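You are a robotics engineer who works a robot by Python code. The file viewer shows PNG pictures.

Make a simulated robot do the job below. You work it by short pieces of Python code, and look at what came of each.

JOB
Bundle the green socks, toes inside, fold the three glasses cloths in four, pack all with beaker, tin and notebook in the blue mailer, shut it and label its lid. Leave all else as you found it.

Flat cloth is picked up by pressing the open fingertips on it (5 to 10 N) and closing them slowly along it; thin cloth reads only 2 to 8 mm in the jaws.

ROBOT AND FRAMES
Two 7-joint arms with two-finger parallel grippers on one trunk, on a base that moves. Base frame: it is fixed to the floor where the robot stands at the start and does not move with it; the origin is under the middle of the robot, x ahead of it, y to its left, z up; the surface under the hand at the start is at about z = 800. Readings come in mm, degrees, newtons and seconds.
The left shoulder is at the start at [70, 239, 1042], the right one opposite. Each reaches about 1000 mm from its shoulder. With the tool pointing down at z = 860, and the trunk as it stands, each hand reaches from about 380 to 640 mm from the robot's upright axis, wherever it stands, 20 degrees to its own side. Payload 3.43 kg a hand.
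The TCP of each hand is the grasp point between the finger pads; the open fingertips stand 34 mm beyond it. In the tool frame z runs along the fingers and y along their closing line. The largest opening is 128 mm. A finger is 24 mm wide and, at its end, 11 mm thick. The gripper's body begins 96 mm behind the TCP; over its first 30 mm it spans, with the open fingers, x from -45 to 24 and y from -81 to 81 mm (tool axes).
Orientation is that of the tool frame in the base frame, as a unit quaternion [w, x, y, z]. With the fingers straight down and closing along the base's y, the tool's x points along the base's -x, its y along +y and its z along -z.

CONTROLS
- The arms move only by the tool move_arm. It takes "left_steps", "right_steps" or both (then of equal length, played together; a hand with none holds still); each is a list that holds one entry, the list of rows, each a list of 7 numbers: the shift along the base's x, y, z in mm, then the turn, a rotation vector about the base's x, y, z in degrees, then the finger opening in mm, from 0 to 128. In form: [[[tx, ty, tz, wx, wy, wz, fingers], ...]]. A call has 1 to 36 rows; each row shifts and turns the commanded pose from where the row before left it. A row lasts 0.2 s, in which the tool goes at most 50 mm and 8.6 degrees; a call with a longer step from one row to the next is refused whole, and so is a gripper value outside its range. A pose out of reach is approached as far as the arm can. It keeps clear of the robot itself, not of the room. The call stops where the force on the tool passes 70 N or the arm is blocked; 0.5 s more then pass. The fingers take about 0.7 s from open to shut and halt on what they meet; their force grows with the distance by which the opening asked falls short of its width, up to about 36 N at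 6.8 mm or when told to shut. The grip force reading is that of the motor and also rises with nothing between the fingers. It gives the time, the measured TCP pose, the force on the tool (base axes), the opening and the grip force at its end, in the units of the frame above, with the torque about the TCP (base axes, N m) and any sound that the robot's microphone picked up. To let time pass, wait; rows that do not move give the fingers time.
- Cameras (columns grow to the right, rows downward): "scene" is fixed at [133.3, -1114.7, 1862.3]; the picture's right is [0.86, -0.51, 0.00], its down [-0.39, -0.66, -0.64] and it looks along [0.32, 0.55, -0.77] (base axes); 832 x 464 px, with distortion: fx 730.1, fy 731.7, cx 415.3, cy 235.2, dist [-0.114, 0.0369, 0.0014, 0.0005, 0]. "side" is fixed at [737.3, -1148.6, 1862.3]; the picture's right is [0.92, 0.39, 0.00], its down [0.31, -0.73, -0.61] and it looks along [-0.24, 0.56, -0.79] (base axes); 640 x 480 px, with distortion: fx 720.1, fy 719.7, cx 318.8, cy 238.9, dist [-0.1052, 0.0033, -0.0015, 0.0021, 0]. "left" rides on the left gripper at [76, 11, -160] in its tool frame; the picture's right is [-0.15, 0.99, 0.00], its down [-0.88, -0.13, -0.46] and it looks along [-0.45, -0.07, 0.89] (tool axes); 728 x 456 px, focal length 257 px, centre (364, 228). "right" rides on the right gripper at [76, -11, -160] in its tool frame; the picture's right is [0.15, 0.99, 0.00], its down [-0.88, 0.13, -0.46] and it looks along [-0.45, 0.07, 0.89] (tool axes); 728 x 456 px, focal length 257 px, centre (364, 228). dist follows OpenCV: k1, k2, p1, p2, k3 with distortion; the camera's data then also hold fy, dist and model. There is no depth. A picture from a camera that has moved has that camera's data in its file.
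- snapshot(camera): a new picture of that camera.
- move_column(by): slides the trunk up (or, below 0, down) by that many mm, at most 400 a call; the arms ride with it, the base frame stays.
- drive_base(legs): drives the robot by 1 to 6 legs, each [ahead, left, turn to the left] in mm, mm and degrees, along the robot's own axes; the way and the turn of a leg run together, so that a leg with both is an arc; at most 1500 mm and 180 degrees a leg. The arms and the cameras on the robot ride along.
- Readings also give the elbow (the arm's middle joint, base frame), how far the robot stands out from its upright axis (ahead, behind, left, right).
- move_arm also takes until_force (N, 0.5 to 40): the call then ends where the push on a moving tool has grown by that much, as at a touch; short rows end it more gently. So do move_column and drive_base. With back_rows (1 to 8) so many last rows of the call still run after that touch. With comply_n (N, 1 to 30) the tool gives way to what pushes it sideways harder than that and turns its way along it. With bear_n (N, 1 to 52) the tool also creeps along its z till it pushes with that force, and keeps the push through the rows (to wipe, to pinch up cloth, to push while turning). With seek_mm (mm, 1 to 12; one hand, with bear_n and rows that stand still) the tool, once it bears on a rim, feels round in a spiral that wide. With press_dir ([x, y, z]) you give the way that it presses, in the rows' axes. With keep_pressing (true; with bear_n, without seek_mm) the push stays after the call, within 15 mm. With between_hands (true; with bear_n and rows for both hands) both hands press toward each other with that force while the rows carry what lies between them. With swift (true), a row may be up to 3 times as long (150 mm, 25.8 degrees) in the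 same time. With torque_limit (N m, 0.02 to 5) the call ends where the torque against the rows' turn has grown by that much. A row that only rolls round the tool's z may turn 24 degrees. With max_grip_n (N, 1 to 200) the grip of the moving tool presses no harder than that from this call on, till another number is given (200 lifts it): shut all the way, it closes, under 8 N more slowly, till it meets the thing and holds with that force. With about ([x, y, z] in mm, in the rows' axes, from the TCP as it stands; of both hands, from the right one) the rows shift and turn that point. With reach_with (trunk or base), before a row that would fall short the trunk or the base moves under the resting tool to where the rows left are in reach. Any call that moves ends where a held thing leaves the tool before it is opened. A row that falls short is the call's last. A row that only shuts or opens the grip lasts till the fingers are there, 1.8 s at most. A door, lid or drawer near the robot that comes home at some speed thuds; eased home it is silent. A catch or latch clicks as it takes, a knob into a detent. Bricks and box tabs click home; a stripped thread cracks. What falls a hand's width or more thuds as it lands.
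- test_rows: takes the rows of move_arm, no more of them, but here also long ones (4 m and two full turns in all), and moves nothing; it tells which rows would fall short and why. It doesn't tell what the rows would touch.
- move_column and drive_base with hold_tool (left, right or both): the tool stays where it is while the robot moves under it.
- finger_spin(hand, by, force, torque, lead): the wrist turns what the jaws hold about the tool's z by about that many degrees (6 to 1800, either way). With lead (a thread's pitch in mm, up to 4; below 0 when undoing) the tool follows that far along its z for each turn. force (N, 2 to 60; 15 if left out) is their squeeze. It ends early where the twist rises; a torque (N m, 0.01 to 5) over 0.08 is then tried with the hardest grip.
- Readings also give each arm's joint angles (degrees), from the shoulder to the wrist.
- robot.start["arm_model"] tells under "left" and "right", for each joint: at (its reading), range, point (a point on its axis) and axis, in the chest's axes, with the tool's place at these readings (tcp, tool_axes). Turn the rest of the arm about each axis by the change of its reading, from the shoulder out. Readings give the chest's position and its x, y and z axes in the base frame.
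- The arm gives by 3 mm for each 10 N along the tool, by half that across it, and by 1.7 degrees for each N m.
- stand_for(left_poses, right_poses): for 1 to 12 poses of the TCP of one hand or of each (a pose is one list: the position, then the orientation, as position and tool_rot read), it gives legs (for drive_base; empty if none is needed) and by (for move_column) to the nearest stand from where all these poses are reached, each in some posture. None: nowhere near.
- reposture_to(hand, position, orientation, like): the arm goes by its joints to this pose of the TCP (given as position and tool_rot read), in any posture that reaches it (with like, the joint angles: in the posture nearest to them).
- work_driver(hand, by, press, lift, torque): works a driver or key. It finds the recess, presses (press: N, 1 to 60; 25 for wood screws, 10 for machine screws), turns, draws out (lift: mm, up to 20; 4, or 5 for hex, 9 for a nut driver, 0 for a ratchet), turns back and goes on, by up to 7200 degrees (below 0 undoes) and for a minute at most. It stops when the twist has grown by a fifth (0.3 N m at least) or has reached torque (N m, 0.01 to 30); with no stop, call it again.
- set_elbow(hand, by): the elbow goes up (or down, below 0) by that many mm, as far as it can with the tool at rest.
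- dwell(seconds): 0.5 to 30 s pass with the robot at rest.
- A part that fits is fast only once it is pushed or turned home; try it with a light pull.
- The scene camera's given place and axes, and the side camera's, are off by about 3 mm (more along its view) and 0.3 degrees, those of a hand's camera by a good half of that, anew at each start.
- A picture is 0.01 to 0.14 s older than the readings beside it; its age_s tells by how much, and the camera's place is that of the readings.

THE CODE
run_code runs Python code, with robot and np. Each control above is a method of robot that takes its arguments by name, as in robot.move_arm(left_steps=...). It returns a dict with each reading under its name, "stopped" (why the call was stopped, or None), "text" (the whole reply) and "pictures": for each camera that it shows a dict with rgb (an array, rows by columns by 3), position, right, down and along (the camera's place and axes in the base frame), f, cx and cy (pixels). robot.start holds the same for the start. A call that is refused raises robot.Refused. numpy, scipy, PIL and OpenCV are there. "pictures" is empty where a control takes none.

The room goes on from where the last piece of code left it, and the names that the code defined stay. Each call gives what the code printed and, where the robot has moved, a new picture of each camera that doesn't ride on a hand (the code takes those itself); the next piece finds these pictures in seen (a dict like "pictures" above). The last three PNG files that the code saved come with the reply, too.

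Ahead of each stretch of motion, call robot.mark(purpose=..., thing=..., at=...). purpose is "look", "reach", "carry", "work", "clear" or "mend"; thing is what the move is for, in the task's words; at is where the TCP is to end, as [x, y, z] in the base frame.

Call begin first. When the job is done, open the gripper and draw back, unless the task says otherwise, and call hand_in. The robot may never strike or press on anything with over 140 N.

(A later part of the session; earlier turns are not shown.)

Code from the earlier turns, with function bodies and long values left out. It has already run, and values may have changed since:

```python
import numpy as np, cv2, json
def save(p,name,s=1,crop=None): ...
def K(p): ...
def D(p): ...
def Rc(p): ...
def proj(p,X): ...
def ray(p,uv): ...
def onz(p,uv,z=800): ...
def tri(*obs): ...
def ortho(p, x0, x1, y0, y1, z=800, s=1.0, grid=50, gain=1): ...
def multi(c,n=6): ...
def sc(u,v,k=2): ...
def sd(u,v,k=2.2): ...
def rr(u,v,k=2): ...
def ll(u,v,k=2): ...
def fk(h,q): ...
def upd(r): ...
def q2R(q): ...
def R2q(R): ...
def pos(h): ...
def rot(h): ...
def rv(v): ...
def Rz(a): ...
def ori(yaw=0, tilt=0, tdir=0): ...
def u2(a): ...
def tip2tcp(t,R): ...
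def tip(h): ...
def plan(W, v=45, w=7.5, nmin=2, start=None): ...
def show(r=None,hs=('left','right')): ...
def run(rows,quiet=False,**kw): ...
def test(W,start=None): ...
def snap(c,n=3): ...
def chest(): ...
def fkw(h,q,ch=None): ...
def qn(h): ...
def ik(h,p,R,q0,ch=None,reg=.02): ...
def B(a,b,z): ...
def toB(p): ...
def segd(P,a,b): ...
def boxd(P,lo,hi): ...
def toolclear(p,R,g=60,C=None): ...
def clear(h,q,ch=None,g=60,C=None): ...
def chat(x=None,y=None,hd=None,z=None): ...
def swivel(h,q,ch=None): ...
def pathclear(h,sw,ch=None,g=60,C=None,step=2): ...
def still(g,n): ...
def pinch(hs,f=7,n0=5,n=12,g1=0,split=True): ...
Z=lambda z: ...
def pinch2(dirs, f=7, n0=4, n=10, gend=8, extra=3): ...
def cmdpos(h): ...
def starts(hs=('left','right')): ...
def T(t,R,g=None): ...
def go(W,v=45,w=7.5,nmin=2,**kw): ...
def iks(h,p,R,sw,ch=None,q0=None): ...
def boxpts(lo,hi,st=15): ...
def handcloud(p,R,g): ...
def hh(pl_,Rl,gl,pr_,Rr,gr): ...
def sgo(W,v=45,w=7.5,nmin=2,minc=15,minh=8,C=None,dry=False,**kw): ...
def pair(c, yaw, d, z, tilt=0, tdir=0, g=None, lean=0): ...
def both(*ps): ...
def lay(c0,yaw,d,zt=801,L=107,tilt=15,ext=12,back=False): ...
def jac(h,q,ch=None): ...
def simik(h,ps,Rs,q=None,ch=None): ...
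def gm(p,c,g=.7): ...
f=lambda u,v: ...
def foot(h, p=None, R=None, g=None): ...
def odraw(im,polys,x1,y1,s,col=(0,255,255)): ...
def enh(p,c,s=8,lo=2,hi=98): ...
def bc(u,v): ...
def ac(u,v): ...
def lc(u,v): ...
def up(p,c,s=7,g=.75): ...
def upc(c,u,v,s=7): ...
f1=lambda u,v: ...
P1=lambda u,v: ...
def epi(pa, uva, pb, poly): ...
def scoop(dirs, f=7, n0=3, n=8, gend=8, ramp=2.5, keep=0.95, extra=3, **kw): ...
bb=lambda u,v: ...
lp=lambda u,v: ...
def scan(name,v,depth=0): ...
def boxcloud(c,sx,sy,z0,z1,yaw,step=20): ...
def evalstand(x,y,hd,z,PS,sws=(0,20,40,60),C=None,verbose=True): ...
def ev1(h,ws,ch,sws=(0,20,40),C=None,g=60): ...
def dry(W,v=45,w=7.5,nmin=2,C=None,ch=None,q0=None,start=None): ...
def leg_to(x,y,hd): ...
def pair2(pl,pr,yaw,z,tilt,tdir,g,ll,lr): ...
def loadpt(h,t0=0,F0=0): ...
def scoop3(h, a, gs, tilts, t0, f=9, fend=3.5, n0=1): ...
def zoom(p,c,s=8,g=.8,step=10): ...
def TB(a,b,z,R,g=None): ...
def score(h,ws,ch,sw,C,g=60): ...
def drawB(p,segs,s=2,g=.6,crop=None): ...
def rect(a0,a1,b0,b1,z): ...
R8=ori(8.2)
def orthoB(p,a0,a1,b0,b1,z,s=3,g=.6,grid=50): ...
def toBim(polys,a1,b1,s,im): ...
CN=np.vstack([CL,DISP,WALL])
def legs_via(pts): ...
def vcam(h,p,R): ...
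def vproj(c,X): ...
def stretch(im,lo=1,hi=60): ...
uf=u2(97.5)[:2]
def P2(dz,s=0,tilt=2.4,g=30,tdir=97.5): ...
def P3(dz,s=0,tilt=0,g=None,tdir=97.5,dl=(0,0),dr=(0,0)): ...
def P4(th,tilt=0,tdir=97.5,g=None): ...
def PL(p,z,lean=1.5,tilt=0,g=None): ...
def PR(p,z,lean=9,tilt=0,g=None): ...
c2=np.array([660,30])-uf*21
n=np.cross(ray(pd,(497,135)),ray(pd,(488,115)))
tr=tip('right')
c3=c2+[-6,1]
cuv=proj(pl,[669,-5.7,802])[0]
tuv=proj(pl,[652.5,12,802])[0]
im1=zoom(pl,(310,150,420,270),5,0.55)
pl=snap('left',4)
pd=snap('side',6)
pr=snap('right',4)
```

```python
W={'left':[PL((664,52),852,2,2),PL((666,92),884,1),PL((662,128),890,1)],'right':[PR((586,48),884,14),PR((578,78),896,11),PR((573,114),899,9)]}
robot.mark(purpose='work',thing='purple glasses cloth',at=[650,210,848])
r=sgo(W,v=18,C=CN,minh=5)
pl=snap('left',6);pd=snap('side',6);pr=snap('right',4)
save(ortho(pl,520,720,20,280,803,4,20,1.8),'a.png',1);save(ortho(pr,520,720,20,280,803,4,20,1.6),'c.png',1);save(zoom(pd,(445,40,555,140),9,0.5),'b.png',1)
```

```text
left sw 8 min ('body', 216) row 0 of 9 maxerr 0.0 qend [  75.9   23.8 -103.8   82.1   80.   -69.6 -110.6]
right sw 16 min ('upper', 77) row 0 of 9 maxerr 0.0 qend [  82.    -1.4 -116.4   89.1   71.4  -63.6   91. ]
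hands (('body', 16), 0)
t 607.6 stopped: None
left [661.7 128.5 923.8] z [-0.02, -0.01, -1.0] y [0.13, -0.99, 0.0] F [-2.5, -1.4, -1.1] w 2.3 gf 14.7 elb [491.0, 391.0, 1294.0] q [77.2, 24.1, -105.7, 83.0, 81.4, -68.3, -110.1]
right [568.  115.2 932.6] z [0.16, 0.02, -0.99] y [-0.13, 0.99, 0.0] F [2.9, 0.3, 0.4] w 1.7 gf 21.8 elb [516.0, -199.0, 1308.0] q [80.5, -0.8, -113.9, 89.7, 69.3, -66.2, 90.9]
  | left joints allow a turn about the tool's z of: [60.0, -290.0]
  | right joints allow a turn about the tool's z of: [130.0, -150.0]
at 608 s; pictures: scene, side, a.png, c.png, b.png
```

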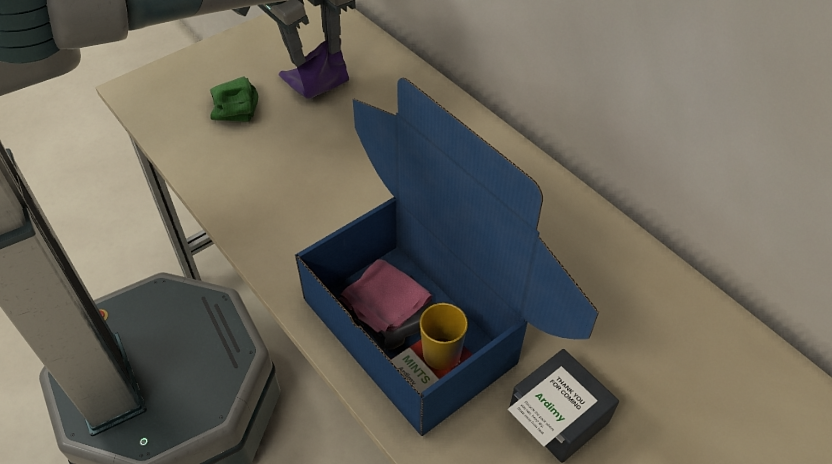

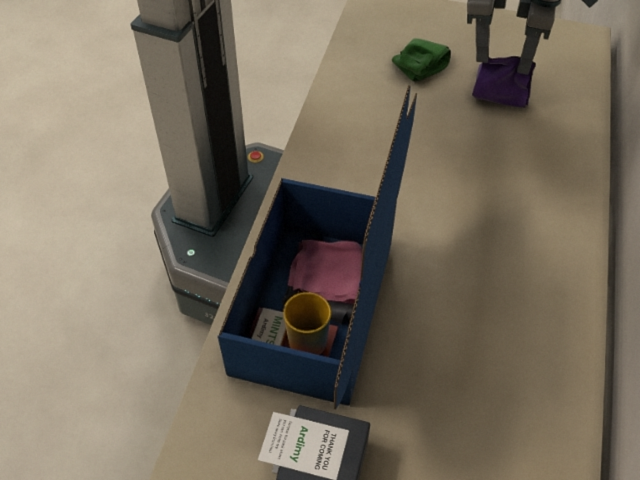

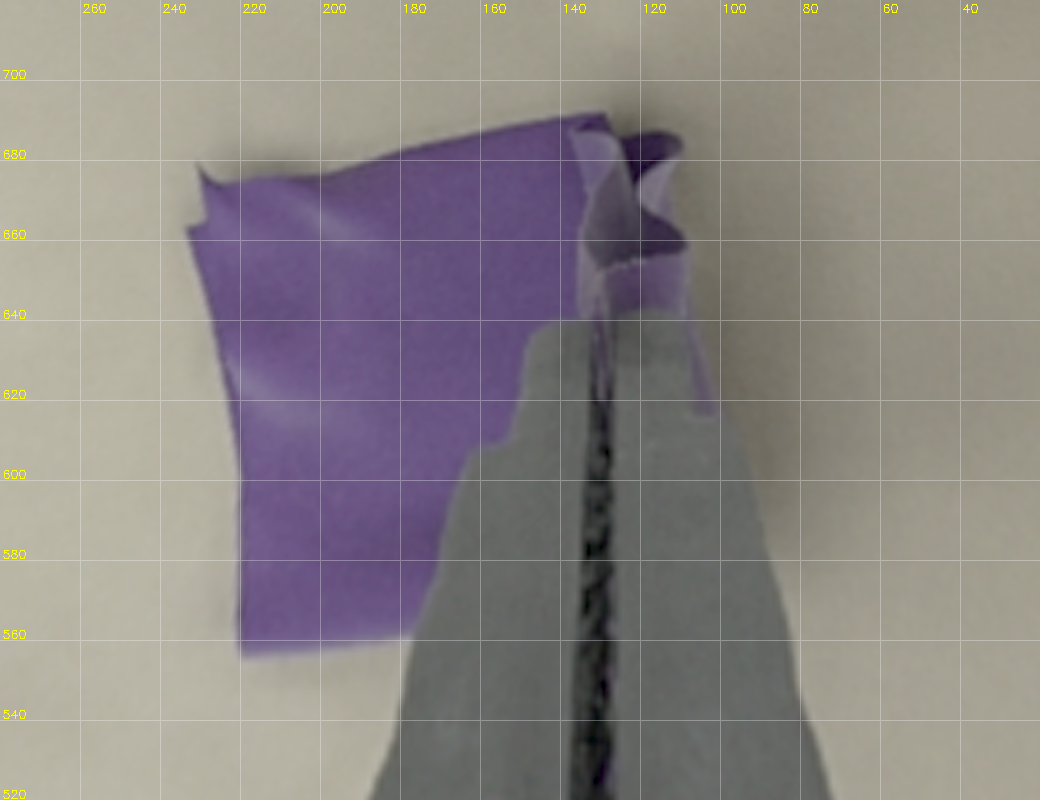

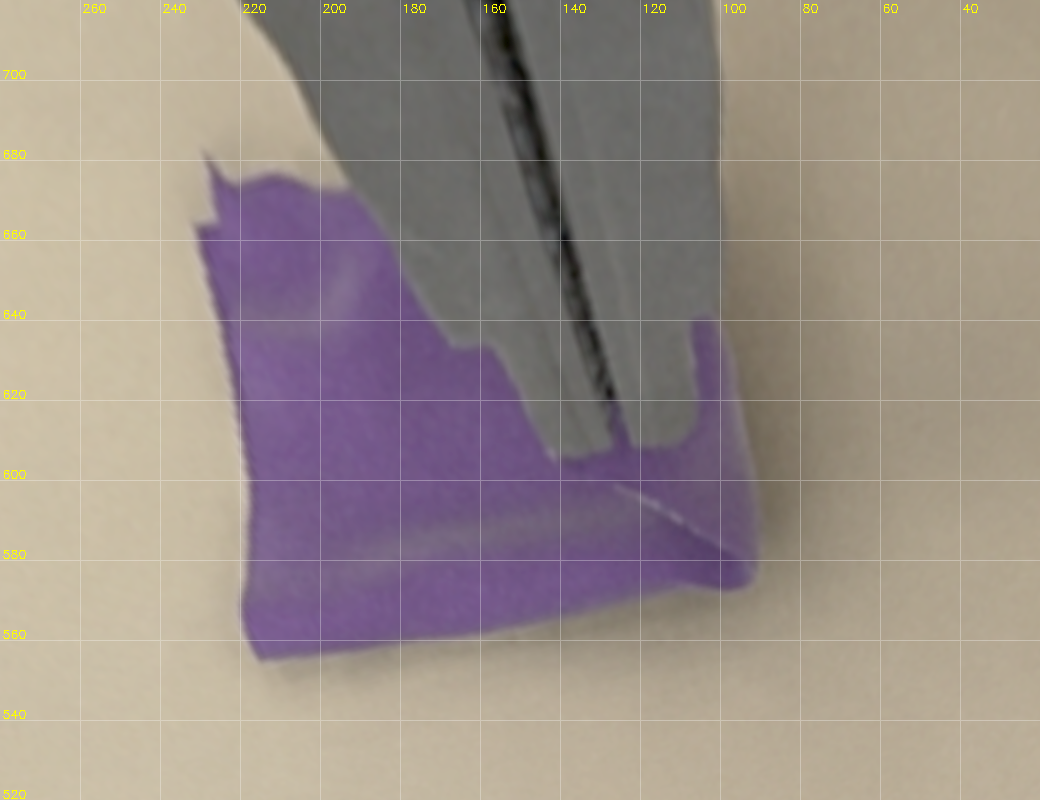

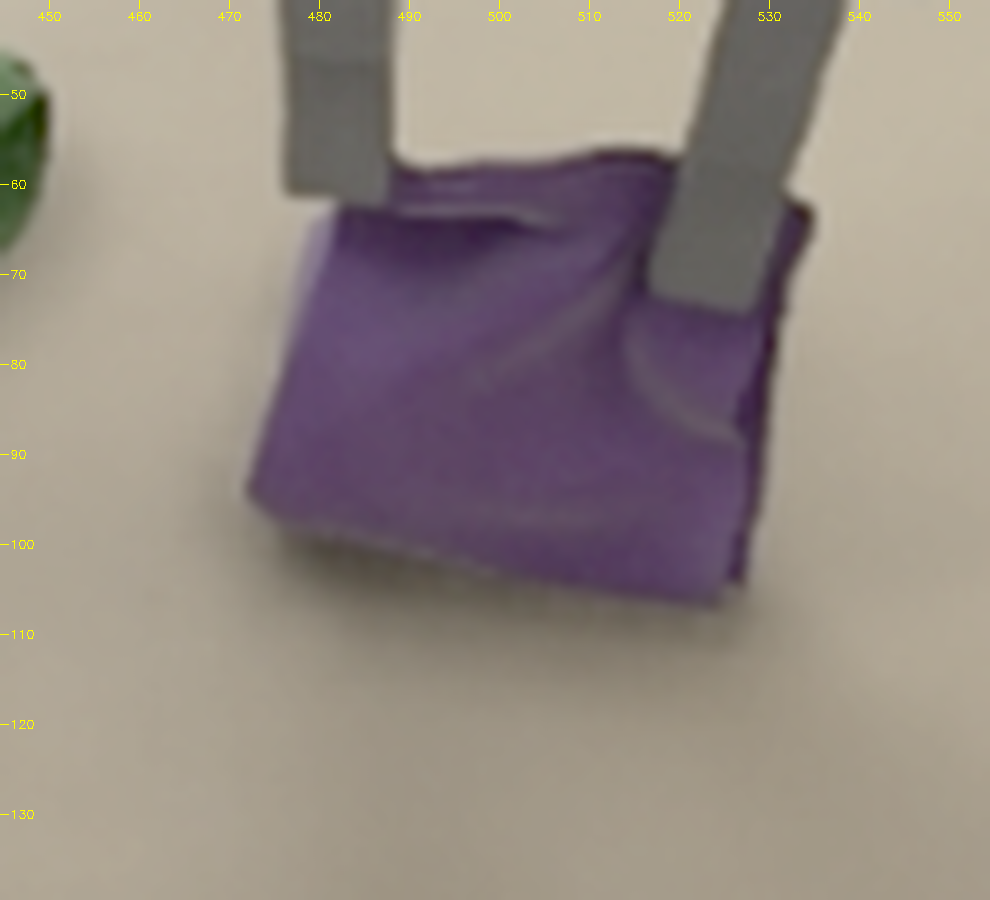

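```python
W={'left':[PL((657,166),866,1,-7),PL((654,199),820,1,-15)],'right':[PR((571,160),874,10,-7),PR((569,198),820,11,-15)]}
dry(W,C=CN,v=18);r=sgo(W,v=18,C=CN,minh=5)
pl=snap('left',6);pd=snap('side',6);pr=snap('right',4)
save(odraw(ortho(pl,520,720,40,280,803,4,20,1.8),foot('left'),720,280,4),'a.png',1);save(odraw(ortho(pr,520,720,40,280,803,4,20,1.6),foot('right'),720,280,4),'c.png',1);save(zoom(pd,(445,30,555,130),9,0.5),'b.png',1)
```

```text
left N 8 min (('body', 315), 0) sw 10->11 qend [  67.   37. -102.   81.   85.  -51. -128.] margin [93. 47. 41. 59. 79. 47. 44.]
right N 8 min (('upper', 139), 0) sw 13->13 qend [  69.  -24. -121.   55.   72.  -74.   81.] margin [90. -1. 26. 53. 92. 41. 81.]
left sw 10 min ('body', 314) row 0 of 8 maxerr 0.0 qend [  67.    36.3 -101.3   80.2   85.4  -51.3 -128.8]
right sw 13 min ('upper', 136) row 0 of 8 maxerr 0.7 qend [  67.   -23.  -116.8   54.5   67.   -76.5   80.2]
hands (('body', 16), 4)
t 611.4 stopped: None
left [653.8 208.2 852.2] z [0.02, -0.26, -0.97] y [0.12, -0.96, 0.26] F [-1.4, -0.5, -0.8] w 2.3 gf 14.7 elb [432.0, 475.0, 1246.0] q [67.4, 36.6, -102.0, 81.1, 84.7, -50.6, -127.9]
right [560.4 204.  851.5] z [0.22, -0.22, -0.95] y [-0.13, 0.96, -0.26] F [1.5, 0.7, 0.2] w 1.7 gf 22.1 elb [415.0, -60.0, 1161.0] q [54.4, -19.5, -93.6, 55.4, 42.0, -89.4, 71.5]
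  | left joints allow a turn about the tool's z of: [40.0, -170.0]
  | right joints allow a turn about the tool's z of: [10.0, -140.0]
at 611 s; pictures: scene, side, a.png, c.png, b.png
```

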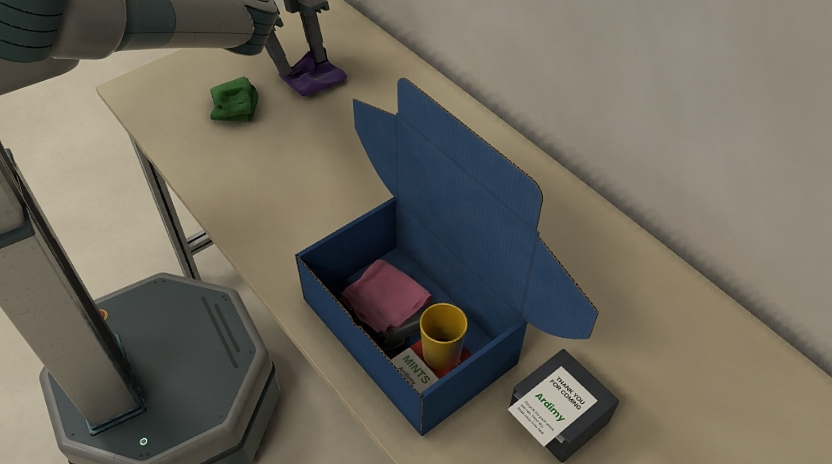

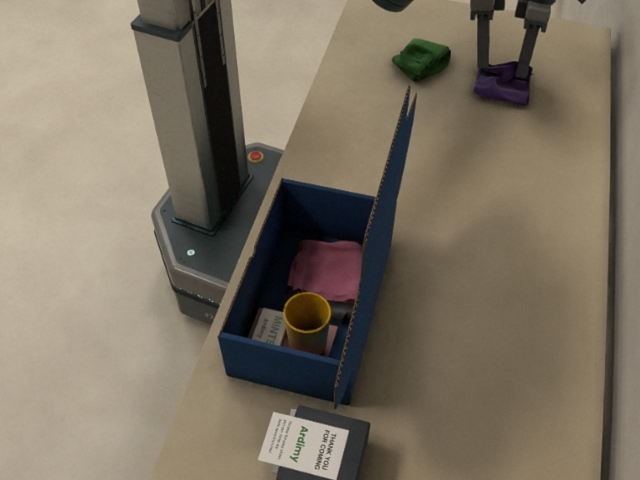

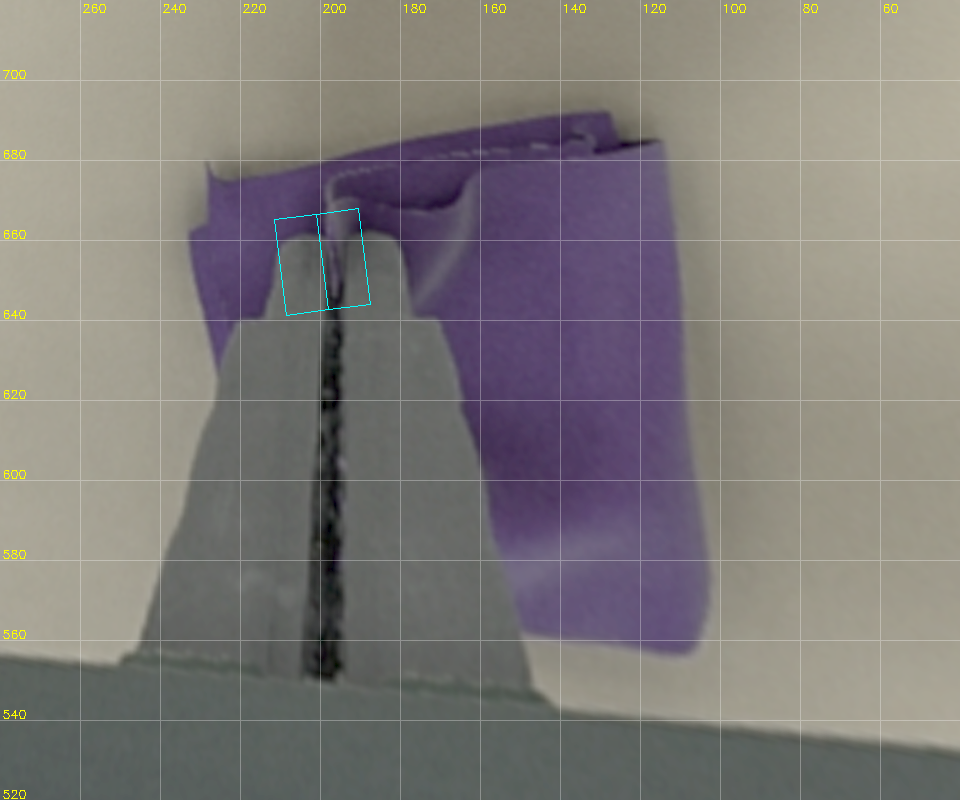

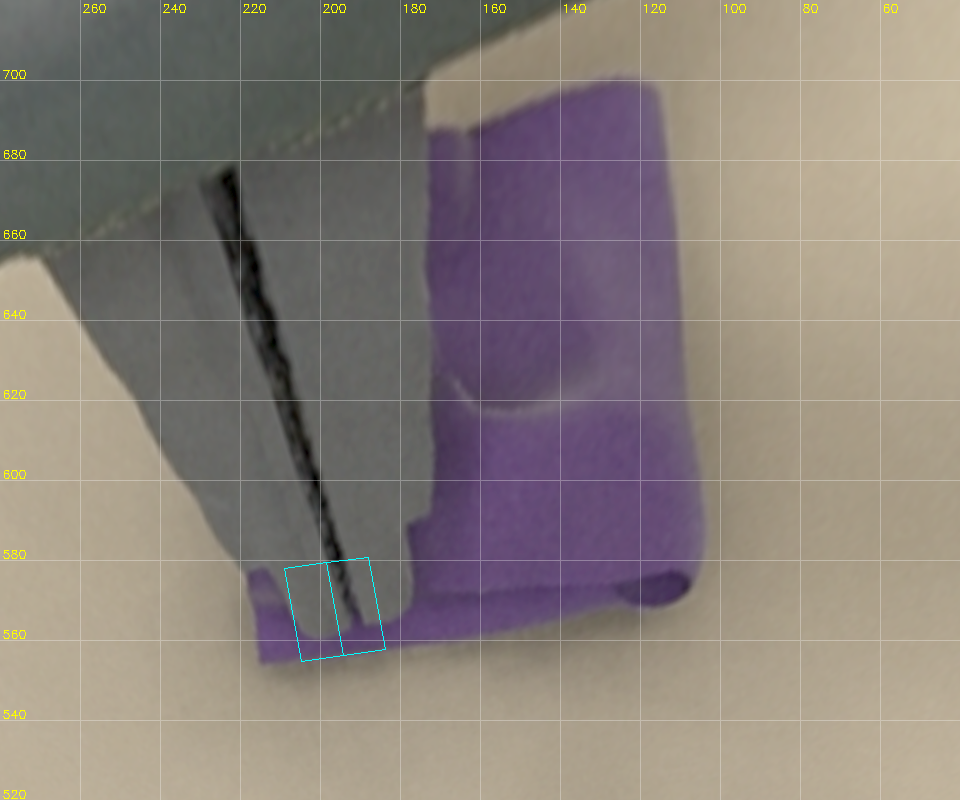

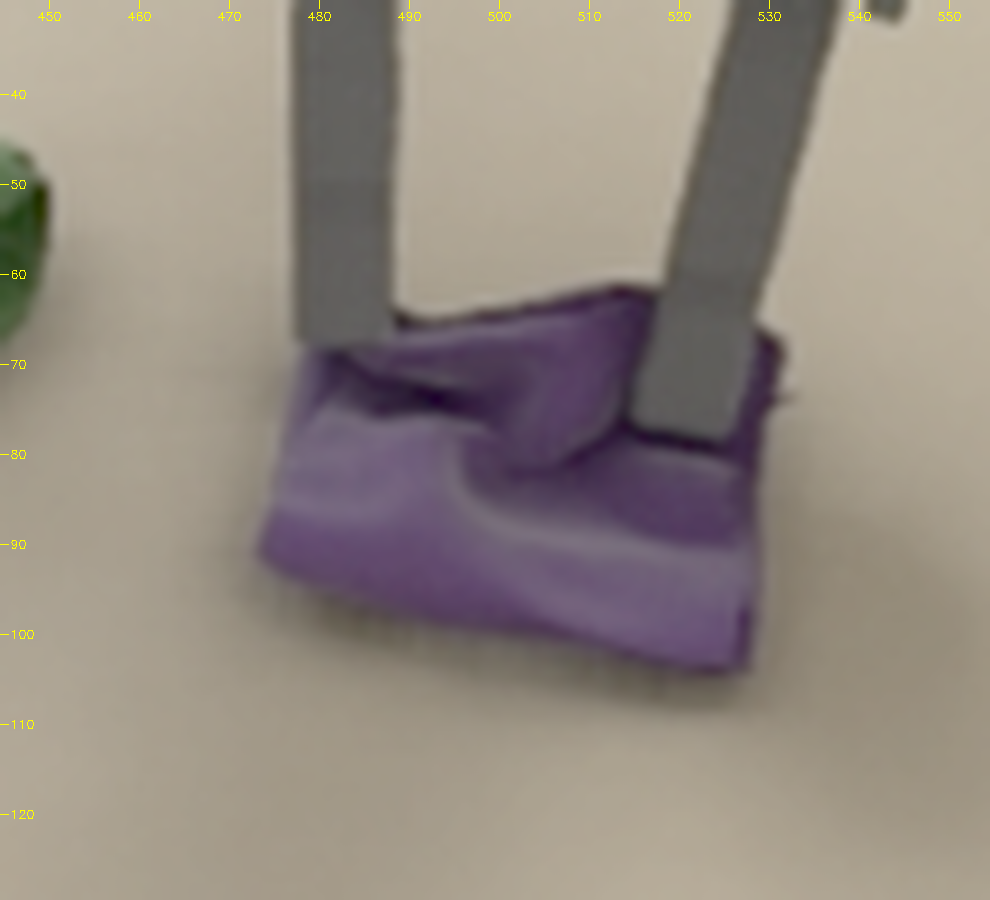

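```python
robot.mark(purpose='clear',thing='purple glasses cloth',at=[640,300,950])
a_l=np.array([654,199]);a_r=np.array([568,196])
W={'left':[PL(a_l+uf*17,821,1,-12,34)],'right':[PR(a_r+uf*13,821,11,-10,26)]}
r=run(plan(W,v=6,w=2,nmin=4,start=starts()),quiet=True)
W={'left':[PL(a_l+uf*36,830,1,-6,34),PL((662,270),870,0,0,34),T((665,330,915),ori(-165),34)],'right':[PR(a_r+uf*26,832,11,-3,26),PR((560,205),870,8,2,28),T((565,180,905),ori(22,3,45),30)]}
dry(W,C=CN,v=22);r=sgo(W,v=22,C=CN,minh=5)
pl=snap('left',6);pd=snap('side',6);pr=snap('right',4);ps=snap('scene',6)
save(ortho(pl,520,720,60,280,806,4,20,1.8),'a.png',1);save(ortho(pr,520,720,60,280,806,4,20,1.6),'c.png',1);save(np.hstack([zoom(pd,(460,40,550,120),7,0.5),zoom(ps,(270,35,360,115),7,0.5)]),'b.png',1)
```

```text
left N 8 min (('body', 425), 0) sw 11->14 qend [  80.   44. -105.   87.   83.  -67. -120.] margin [90. 60. 40. 57. 80. 48. 45.]
right N 8 min (('upper', 93), 7) sw -25->-25 qend [ 60.  -6. -83.  77.  57. -89.  58.] margin [110.   5.  55.  56. 107.  26.  98.]
left sw 11 min ('body', 424) row 0 of 8 maxerr 0.0 qend [  77.3   44.5 -102.    86.4   81.5  -68.9 -120.2]
right sw -25 min ('upper', 93) row 8 of 8 maxerr 0.0 qend [ 59.9  -5.6 -83.3  76.5  57.  -88.9  57.5]
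hands (('body', 18), 0)
t 615.2 stopped: None
left [664.6 329.5 949.5] z [0.0, 0.0, -1.0] y [0.26, -0.97, 0.0] F [-0.1, -0.6, 0.4] w 34.2 gf 0.0 elb [420.0, 524.0, 1324.0] q [79.5, 44.7, -105.4, 87.3, 82.7, -67.0, -119.4]
right [563.4 178.2 938.7] z [0.04, 0.04, -1.0] y [-0.37, 0.93, 0.02] F [0.1, 0.2, -1.1] w 28.8 gf 0.2 elb [464.0, -160.0, 1183.0] q [59.9, -5.6, -83.5, 77.1, 56.8, -89.2, 58.4]
  | left joints allow a turn about the tool's z of: [50.0, -290.0]
  | right joints allow a turn about the tool's z of: [130.0, -230.0]
at 615 s; pictures: scene, side, a.png, c.png, b.png
```

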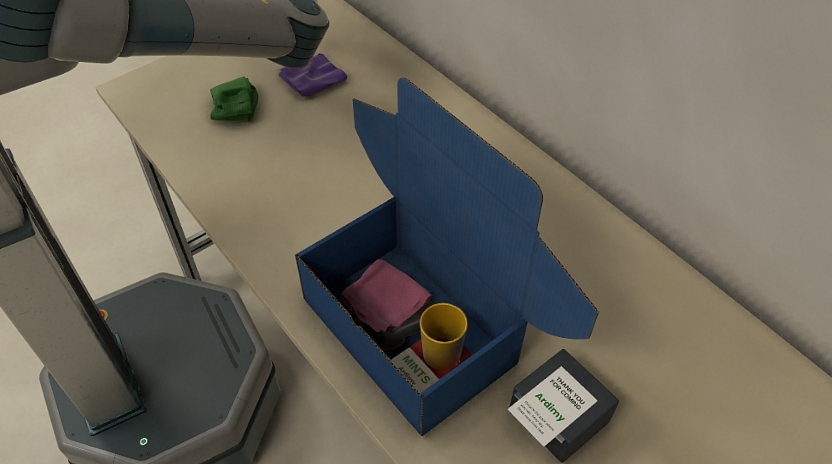

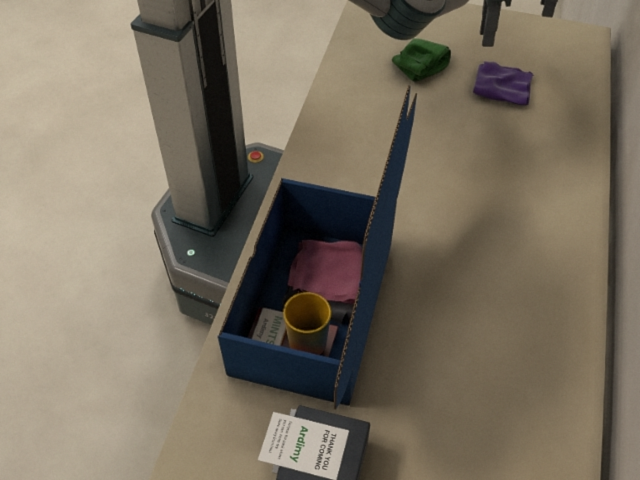

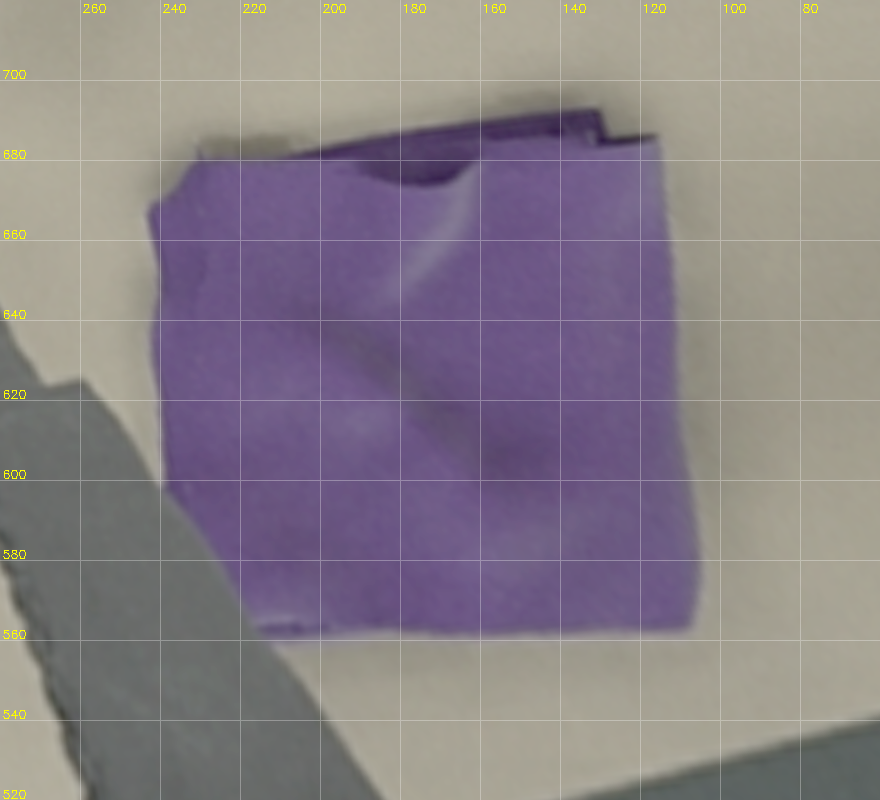

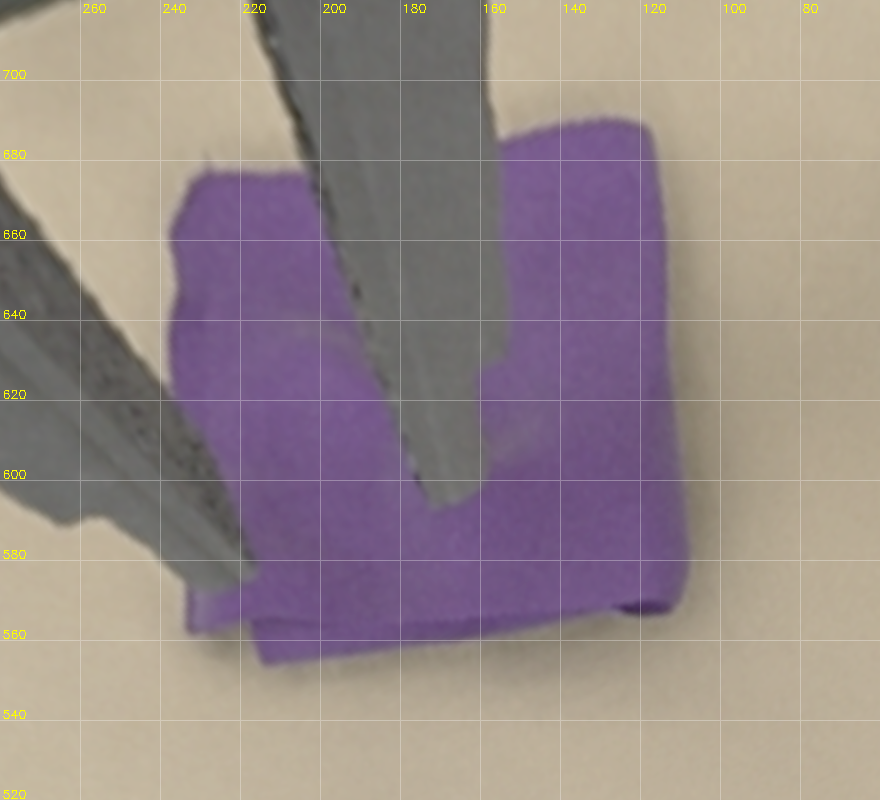

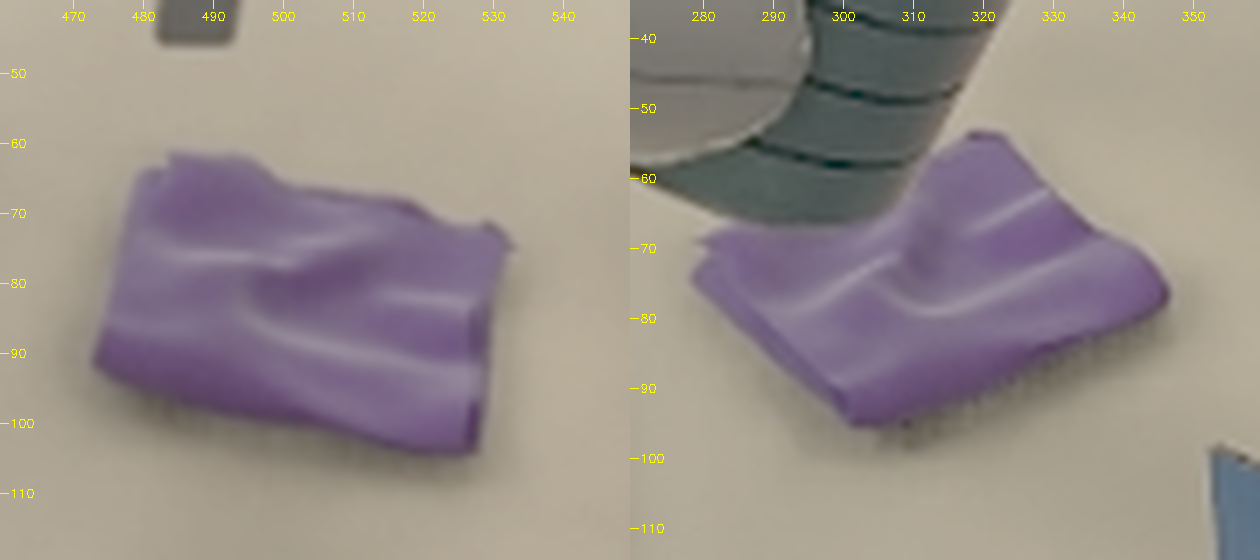

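```python
robot.mark(purpose='reach',thing='purple glasses cloth',at=[567,165,838])
r=upd(robot.set_elbow(hand='right',by=130));show(r,['right']);print(swivel('right',qn('right')))
W={'right':[T((564,168,880),ori(70,2,7),36),T((567,165,842),ori(97,3.5,7),38)]}
dry(W,C=CN,v=30);r=sgo(W,v=30,C=CN)
pr=snap('right',6)
save(odraw(ortho(pr,500,700,80,260,804,5,20,1.6),foot('right'),700,260,5),'c.png',1);save(pr['rgb'],'b.png',1.6)
```

```text
t 616.6 stopped: None
right [563.6 178.7 939.4] z [0.04, 0.04, -1.0] y [-0.37, 0.93, 0.02] F [0.4, 0.3, -0.5] w 28.8 gf 0.0 elb [508.0, -140.0, 1313.0] q [81.1, -8.7, -113.4, 77.4, 82.9, -64.4, 68.0]
13.92316211639585
right N 12 min (('fore', 183), 12) sw 14->18 qend [  77.  -11. -120.   72.   82.  -59.   -8.] margin [ 89.  12.  27.  67.  80.  51. 104.]
right sw 14 min ('fore', 168) row 12 of 12 maxerr 0.0 qend [  75.4   -9.5 -117.1   71.9   78.9  -61.7   -8.8]
hands (('body', 20), 12)
t 619.6 stopped: None
right [564.8 164.7 875.3] z [0.05, 0.01, -1.0] y [-0.99, -0.13, -0.05] F [0.1, 1.0, -0.5] w 37.8 gf 0.0 elb [498.0, -128.0, 1283.0] q [77.1, -10.6, -119.8, 72.0, 81.6, -59.7, -8.5]
  | right joints allow a turn about the tool's z of: [210.0, -160.0]
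at 620 s; pictures: scene, side, c.png, b.png
```

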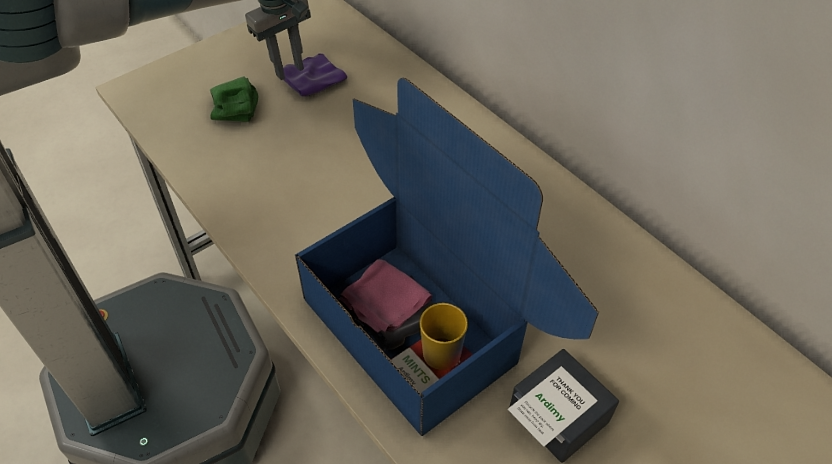

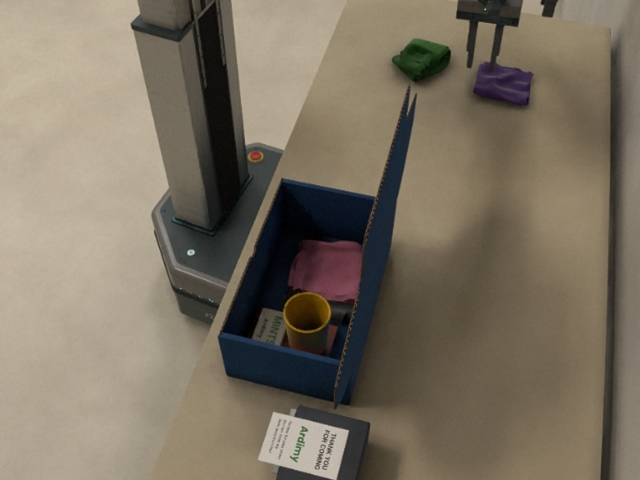

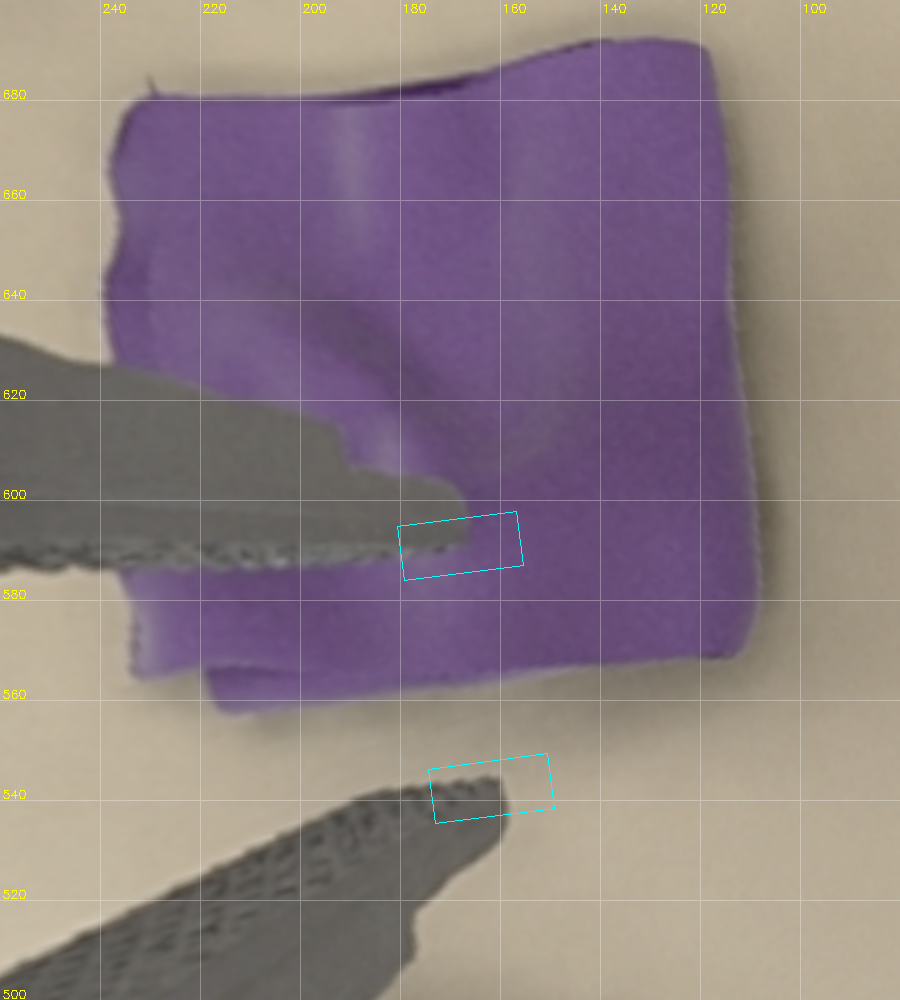

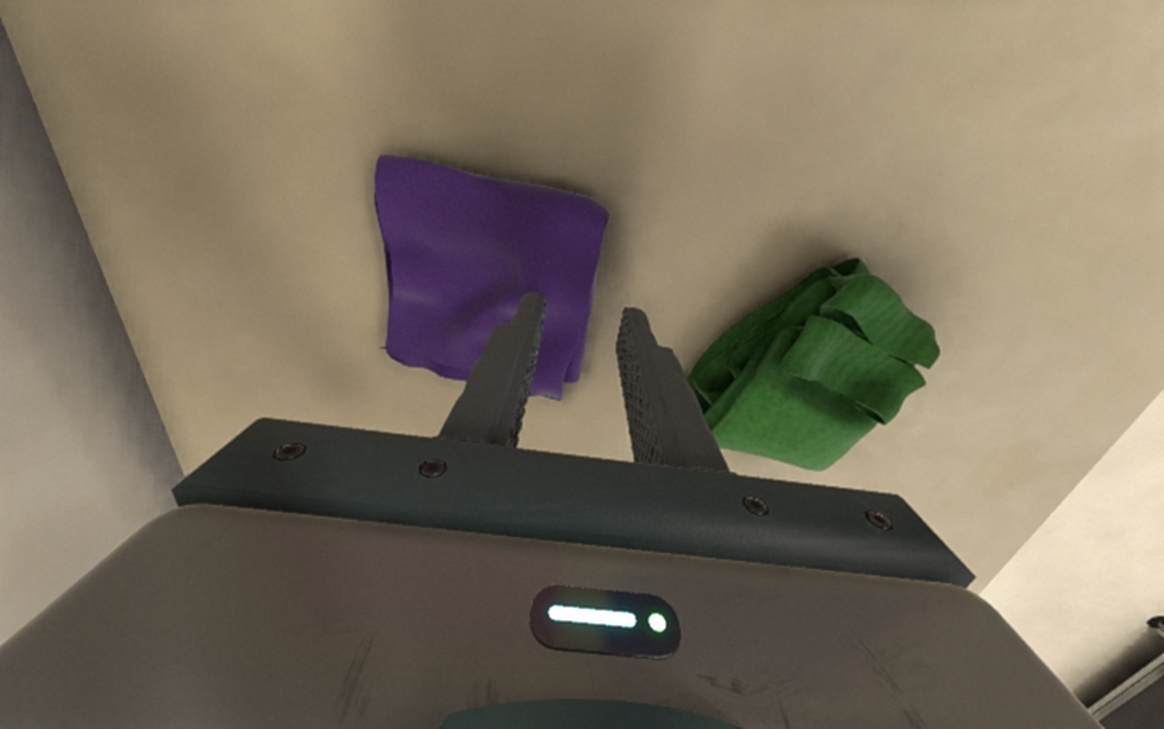

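```python
r=sgo({'right':[T((571,169,806),ori(97,3.5,7),38)]},v=14,C=CN,quiet=True)
r=run({'right':scoop3('right',7,[34,30,26,22,18,14,11],[3.7,4,4.4,4.9,5.4,6,6.5],3.5,n0=4)},bear_n=6,quiet=True)
pr=snap('right',4);im1=zoom(pr,(300,130,430,280),4,0.55)
r=run({'right':scoop3('right',7,[6,0,0],[6.5,6.5,6.5],6.5,n0=0)},bear_n=2.5)
t=tip('right');print(t)
robot.mark(purpose='carry',thing='purple glasses cloth',at=list(map(float,B(-100,100,60))))
r=sgo({'right':[T(t+[10,1,38],ori(97,3,7))]},v=16,C=CN)
pr=snap('right',4);ps=snap('scene',6)
save(np.hstack([im1,zoom(pr,(300,130,430,280),4,0.55)]),'a.png',1);save(zoom(ps,(265,35,365,115),10,0.5),'b.png',1)
```

```text
right sw 17 min ('fore', 169) row 4 of 4 maxerr 0.0 qend [  73.3  -12.4 -121.8   65.4   81.4  -57.2  -11.5]
hands (('body', 19), 0)
t 625.4 stopped: None
right [585.3 170.3 835.9] z [0.11, 0.02, -0.99] y [-0.99, -0.12, -0.11] F [-0.4, 0.9, 0.9] w 2.5 gf 21.6 elb [483.0, -119.0, 1244.0] q [71.3, -11.7, -118.8, 64.4, 74.9, -58.6, -10.6]
  | right joints allow a turn about the tool's z of: [210.0, -160.0]
[589.2 170.9 802.1]
right sw 13 min ('upper', 156) row 0 of 4 maxerr 0.0 qend [  74.4  -11.5 -116.    62.7   82.7  -61.9  -17. ]
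hands (('body', 13), 4)
t 626.7 stopped: None
right [597.9 170.9 873.6] z [0.05, 0.0, -1.0] y [-0.99, -0.12, -0.05] F [0.2, 0.9, -0.9] w 2.3 gf 21.1 elb [491.0, -122.0, 1262.0] q [73.8, -11.2, -114.6, 63.3, 81.0, -63.2, -16.6]
  | right joints allow a turn about the tool's z of: [190.0, -150.0]
at 627 s; pictures: scene, side, a.png, b.png
```

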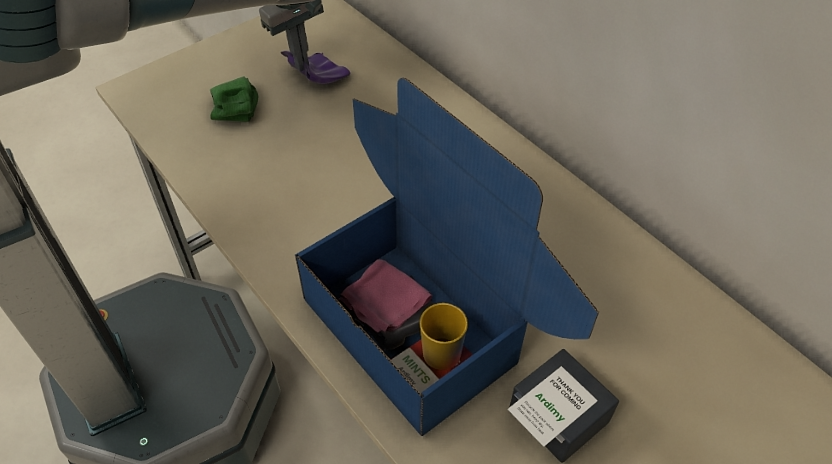

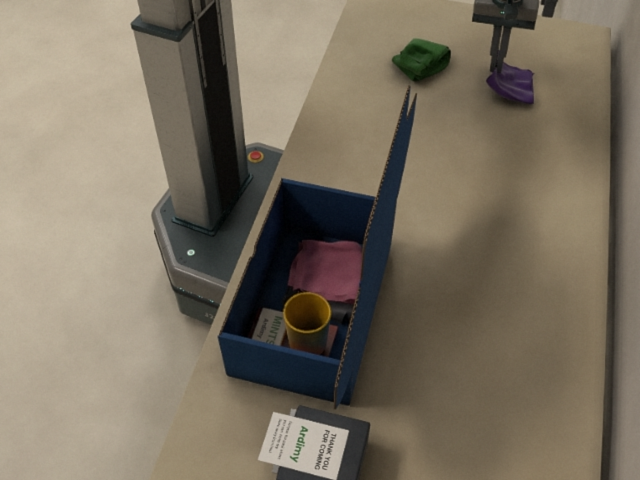

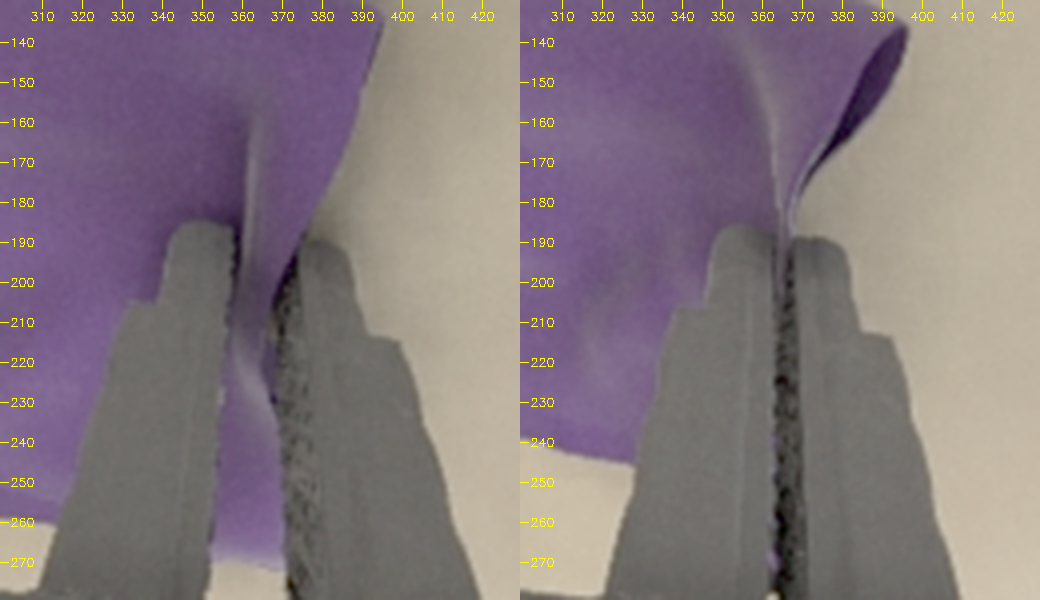

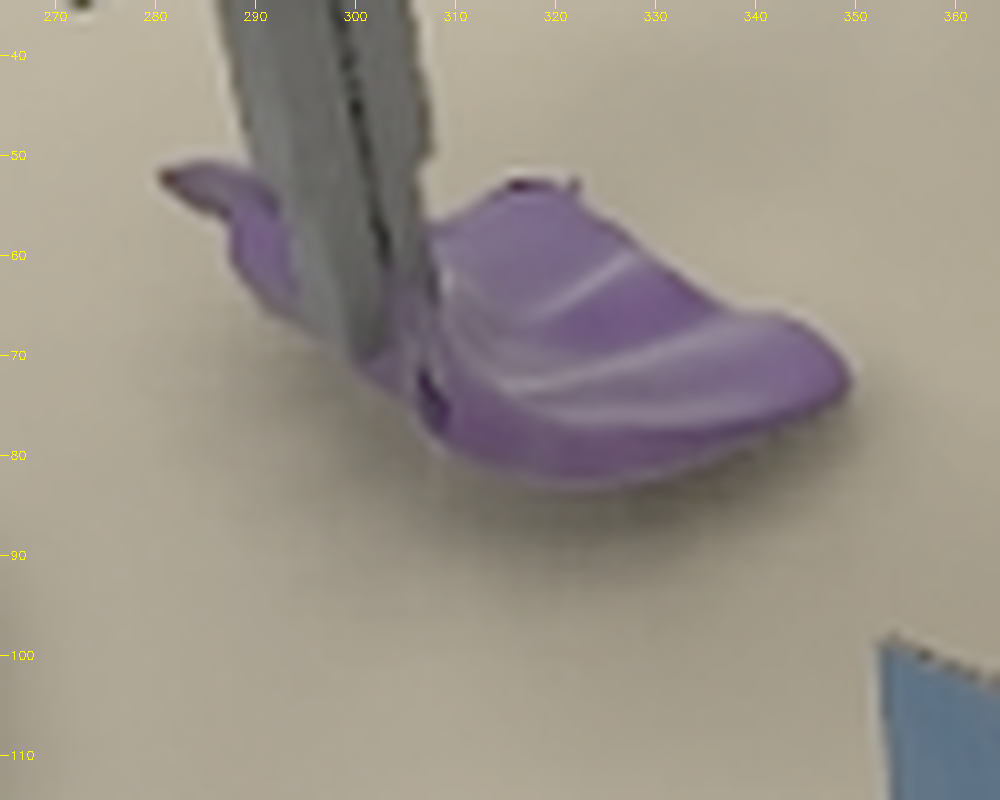

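```python
W={'right':[T((615,150,905),ori(95)),T((585,60,1010),ori(72)),T((485,-100,1055),ori(42)),T((428,-275,1058),ori(18)),TB(-102,70,252,R8),TB(-100,8,215,R8),TB(-100,4,158,R8)],
   'left':[((660,352,965),ori(-160),40),((620,350,985),ori(-140),60),((530,290,985),ori(-118),85),((470,230,975),ori(-102),105),((445,190,965),ori(-94),118),((436,176,955),ori(-90),124),((433,172,950),ori(-90),126)]}
dry(W,C=CN,v=38);sgo(W,v=38,C=CN,dry=True)
```

```text
right N 26 min (('body', 48), 17) sw 12->21 qend [  95.   81. -123.  109.   81.  -64.   21.] margin [ 66.  12.  24.   4.  75.  37. 109.]
left N 26 min (('body', 381), 26) sw 14->4 qend [  70.   41. -104.  129.   60.  -80.    4.] margin [88. 64. 42. 14. 80. 35. 53.]
right sw 12 min ('body', 49) row 18 of 26 maxerr 0.0 qend [ 49.2  81.9 -71.  108.9  77.6 -71.4  19.6]
left sw 14 min ('body', 380) row 26 of 26 maxerr 0.0 qend [  79.1   37.6 -115.9  128.9   61.6  -71.6    8.4]
hands (('body', 13), 0)
at 627 s; pictures: scene, side
```

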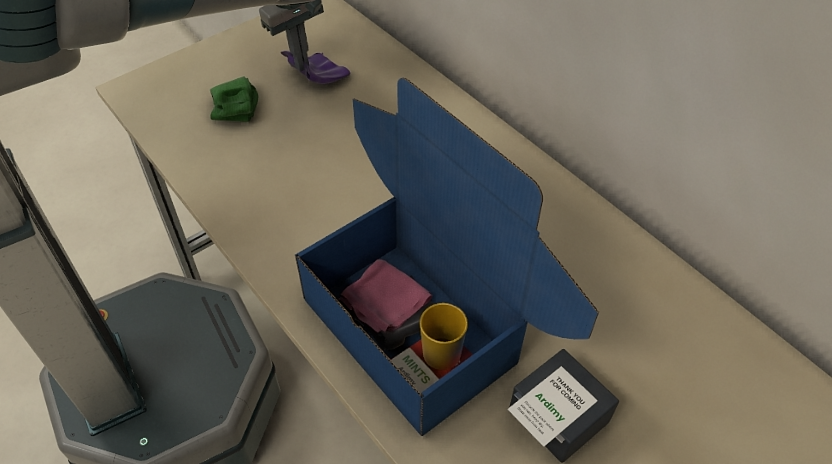

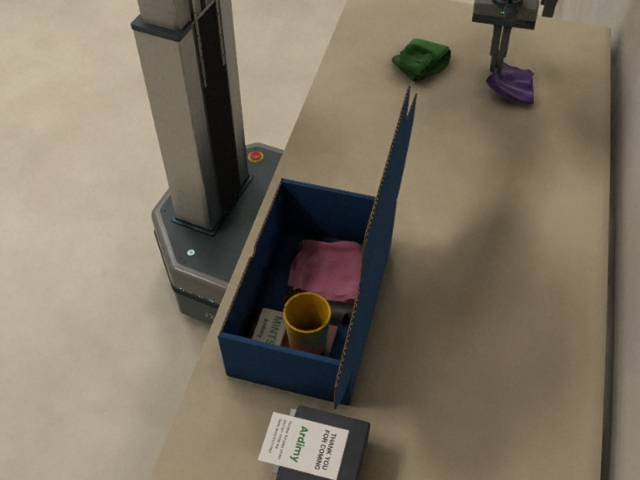

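```python
W={'right':W['right'][:5]+[TB(-100,10,200,R8)],'left':W['left'][:5]+[W['left'][-1]]}
r=sgo(W,v=36,C=CN)
upd(robot.dwell(seconds=0.6))
pr=snap('right',2);pl=snap('left',6);ps=snap('scene',1)
save(pr['rgb'],'a.png',1.6);save(zoom(pl,(260,110,470,290),5,0.6,20),'b.png',1);save(odraw(ortho(pl,330,530,70,270,825,5,20,1.6),foot('left'),530,270,5),'c.png',1)
```

```text
right sw 12 min ('body', 48) row 18 of 25 maxerr 0.0 qend [ 73.2  84.  -91.7 112.2  81.4 -73.5  20.9]
left sw 14 min ('body', 380) row 25 of 25 maxerr 0.0 qend [  79.1   37.6 -115.9  128.9   61.6  -71.6    8.4]
hands (('body', 13), 0)
t 632.8 stopped: None
right [ 466.9 -521.7 1034. ] z [0.0, -0.0, -1.0] y [-0.14, 0.99, -0.0] F [0.0, 0.5, -0.8] w 2.3 gf 21.7 elb [175.0, -655.0, 1388.0] q [99.2, 83.1, -119.8, 113.3, 82.2, -70.6, 22.7]
left [433.  172.8 950.4] z [-0.01, 0.01, -1.0] y [1.0, -0.0, -0.01] F [0.3, 0.0, 0.0] w 124.1 gf 0.1 elb [419.0, 502.0, 1263.0] q [69.5, 41.0, -103.5, 129.1, 60.7, -80.1, 2.8]
  | left joints allow a turn about the tool's z of: [190.0, -190.0]
  | right joints allow a turn about the tool's z of: [150.0, -190.0]
at 634 s; pictures: scene, side, a.png, b.png, c.png
```

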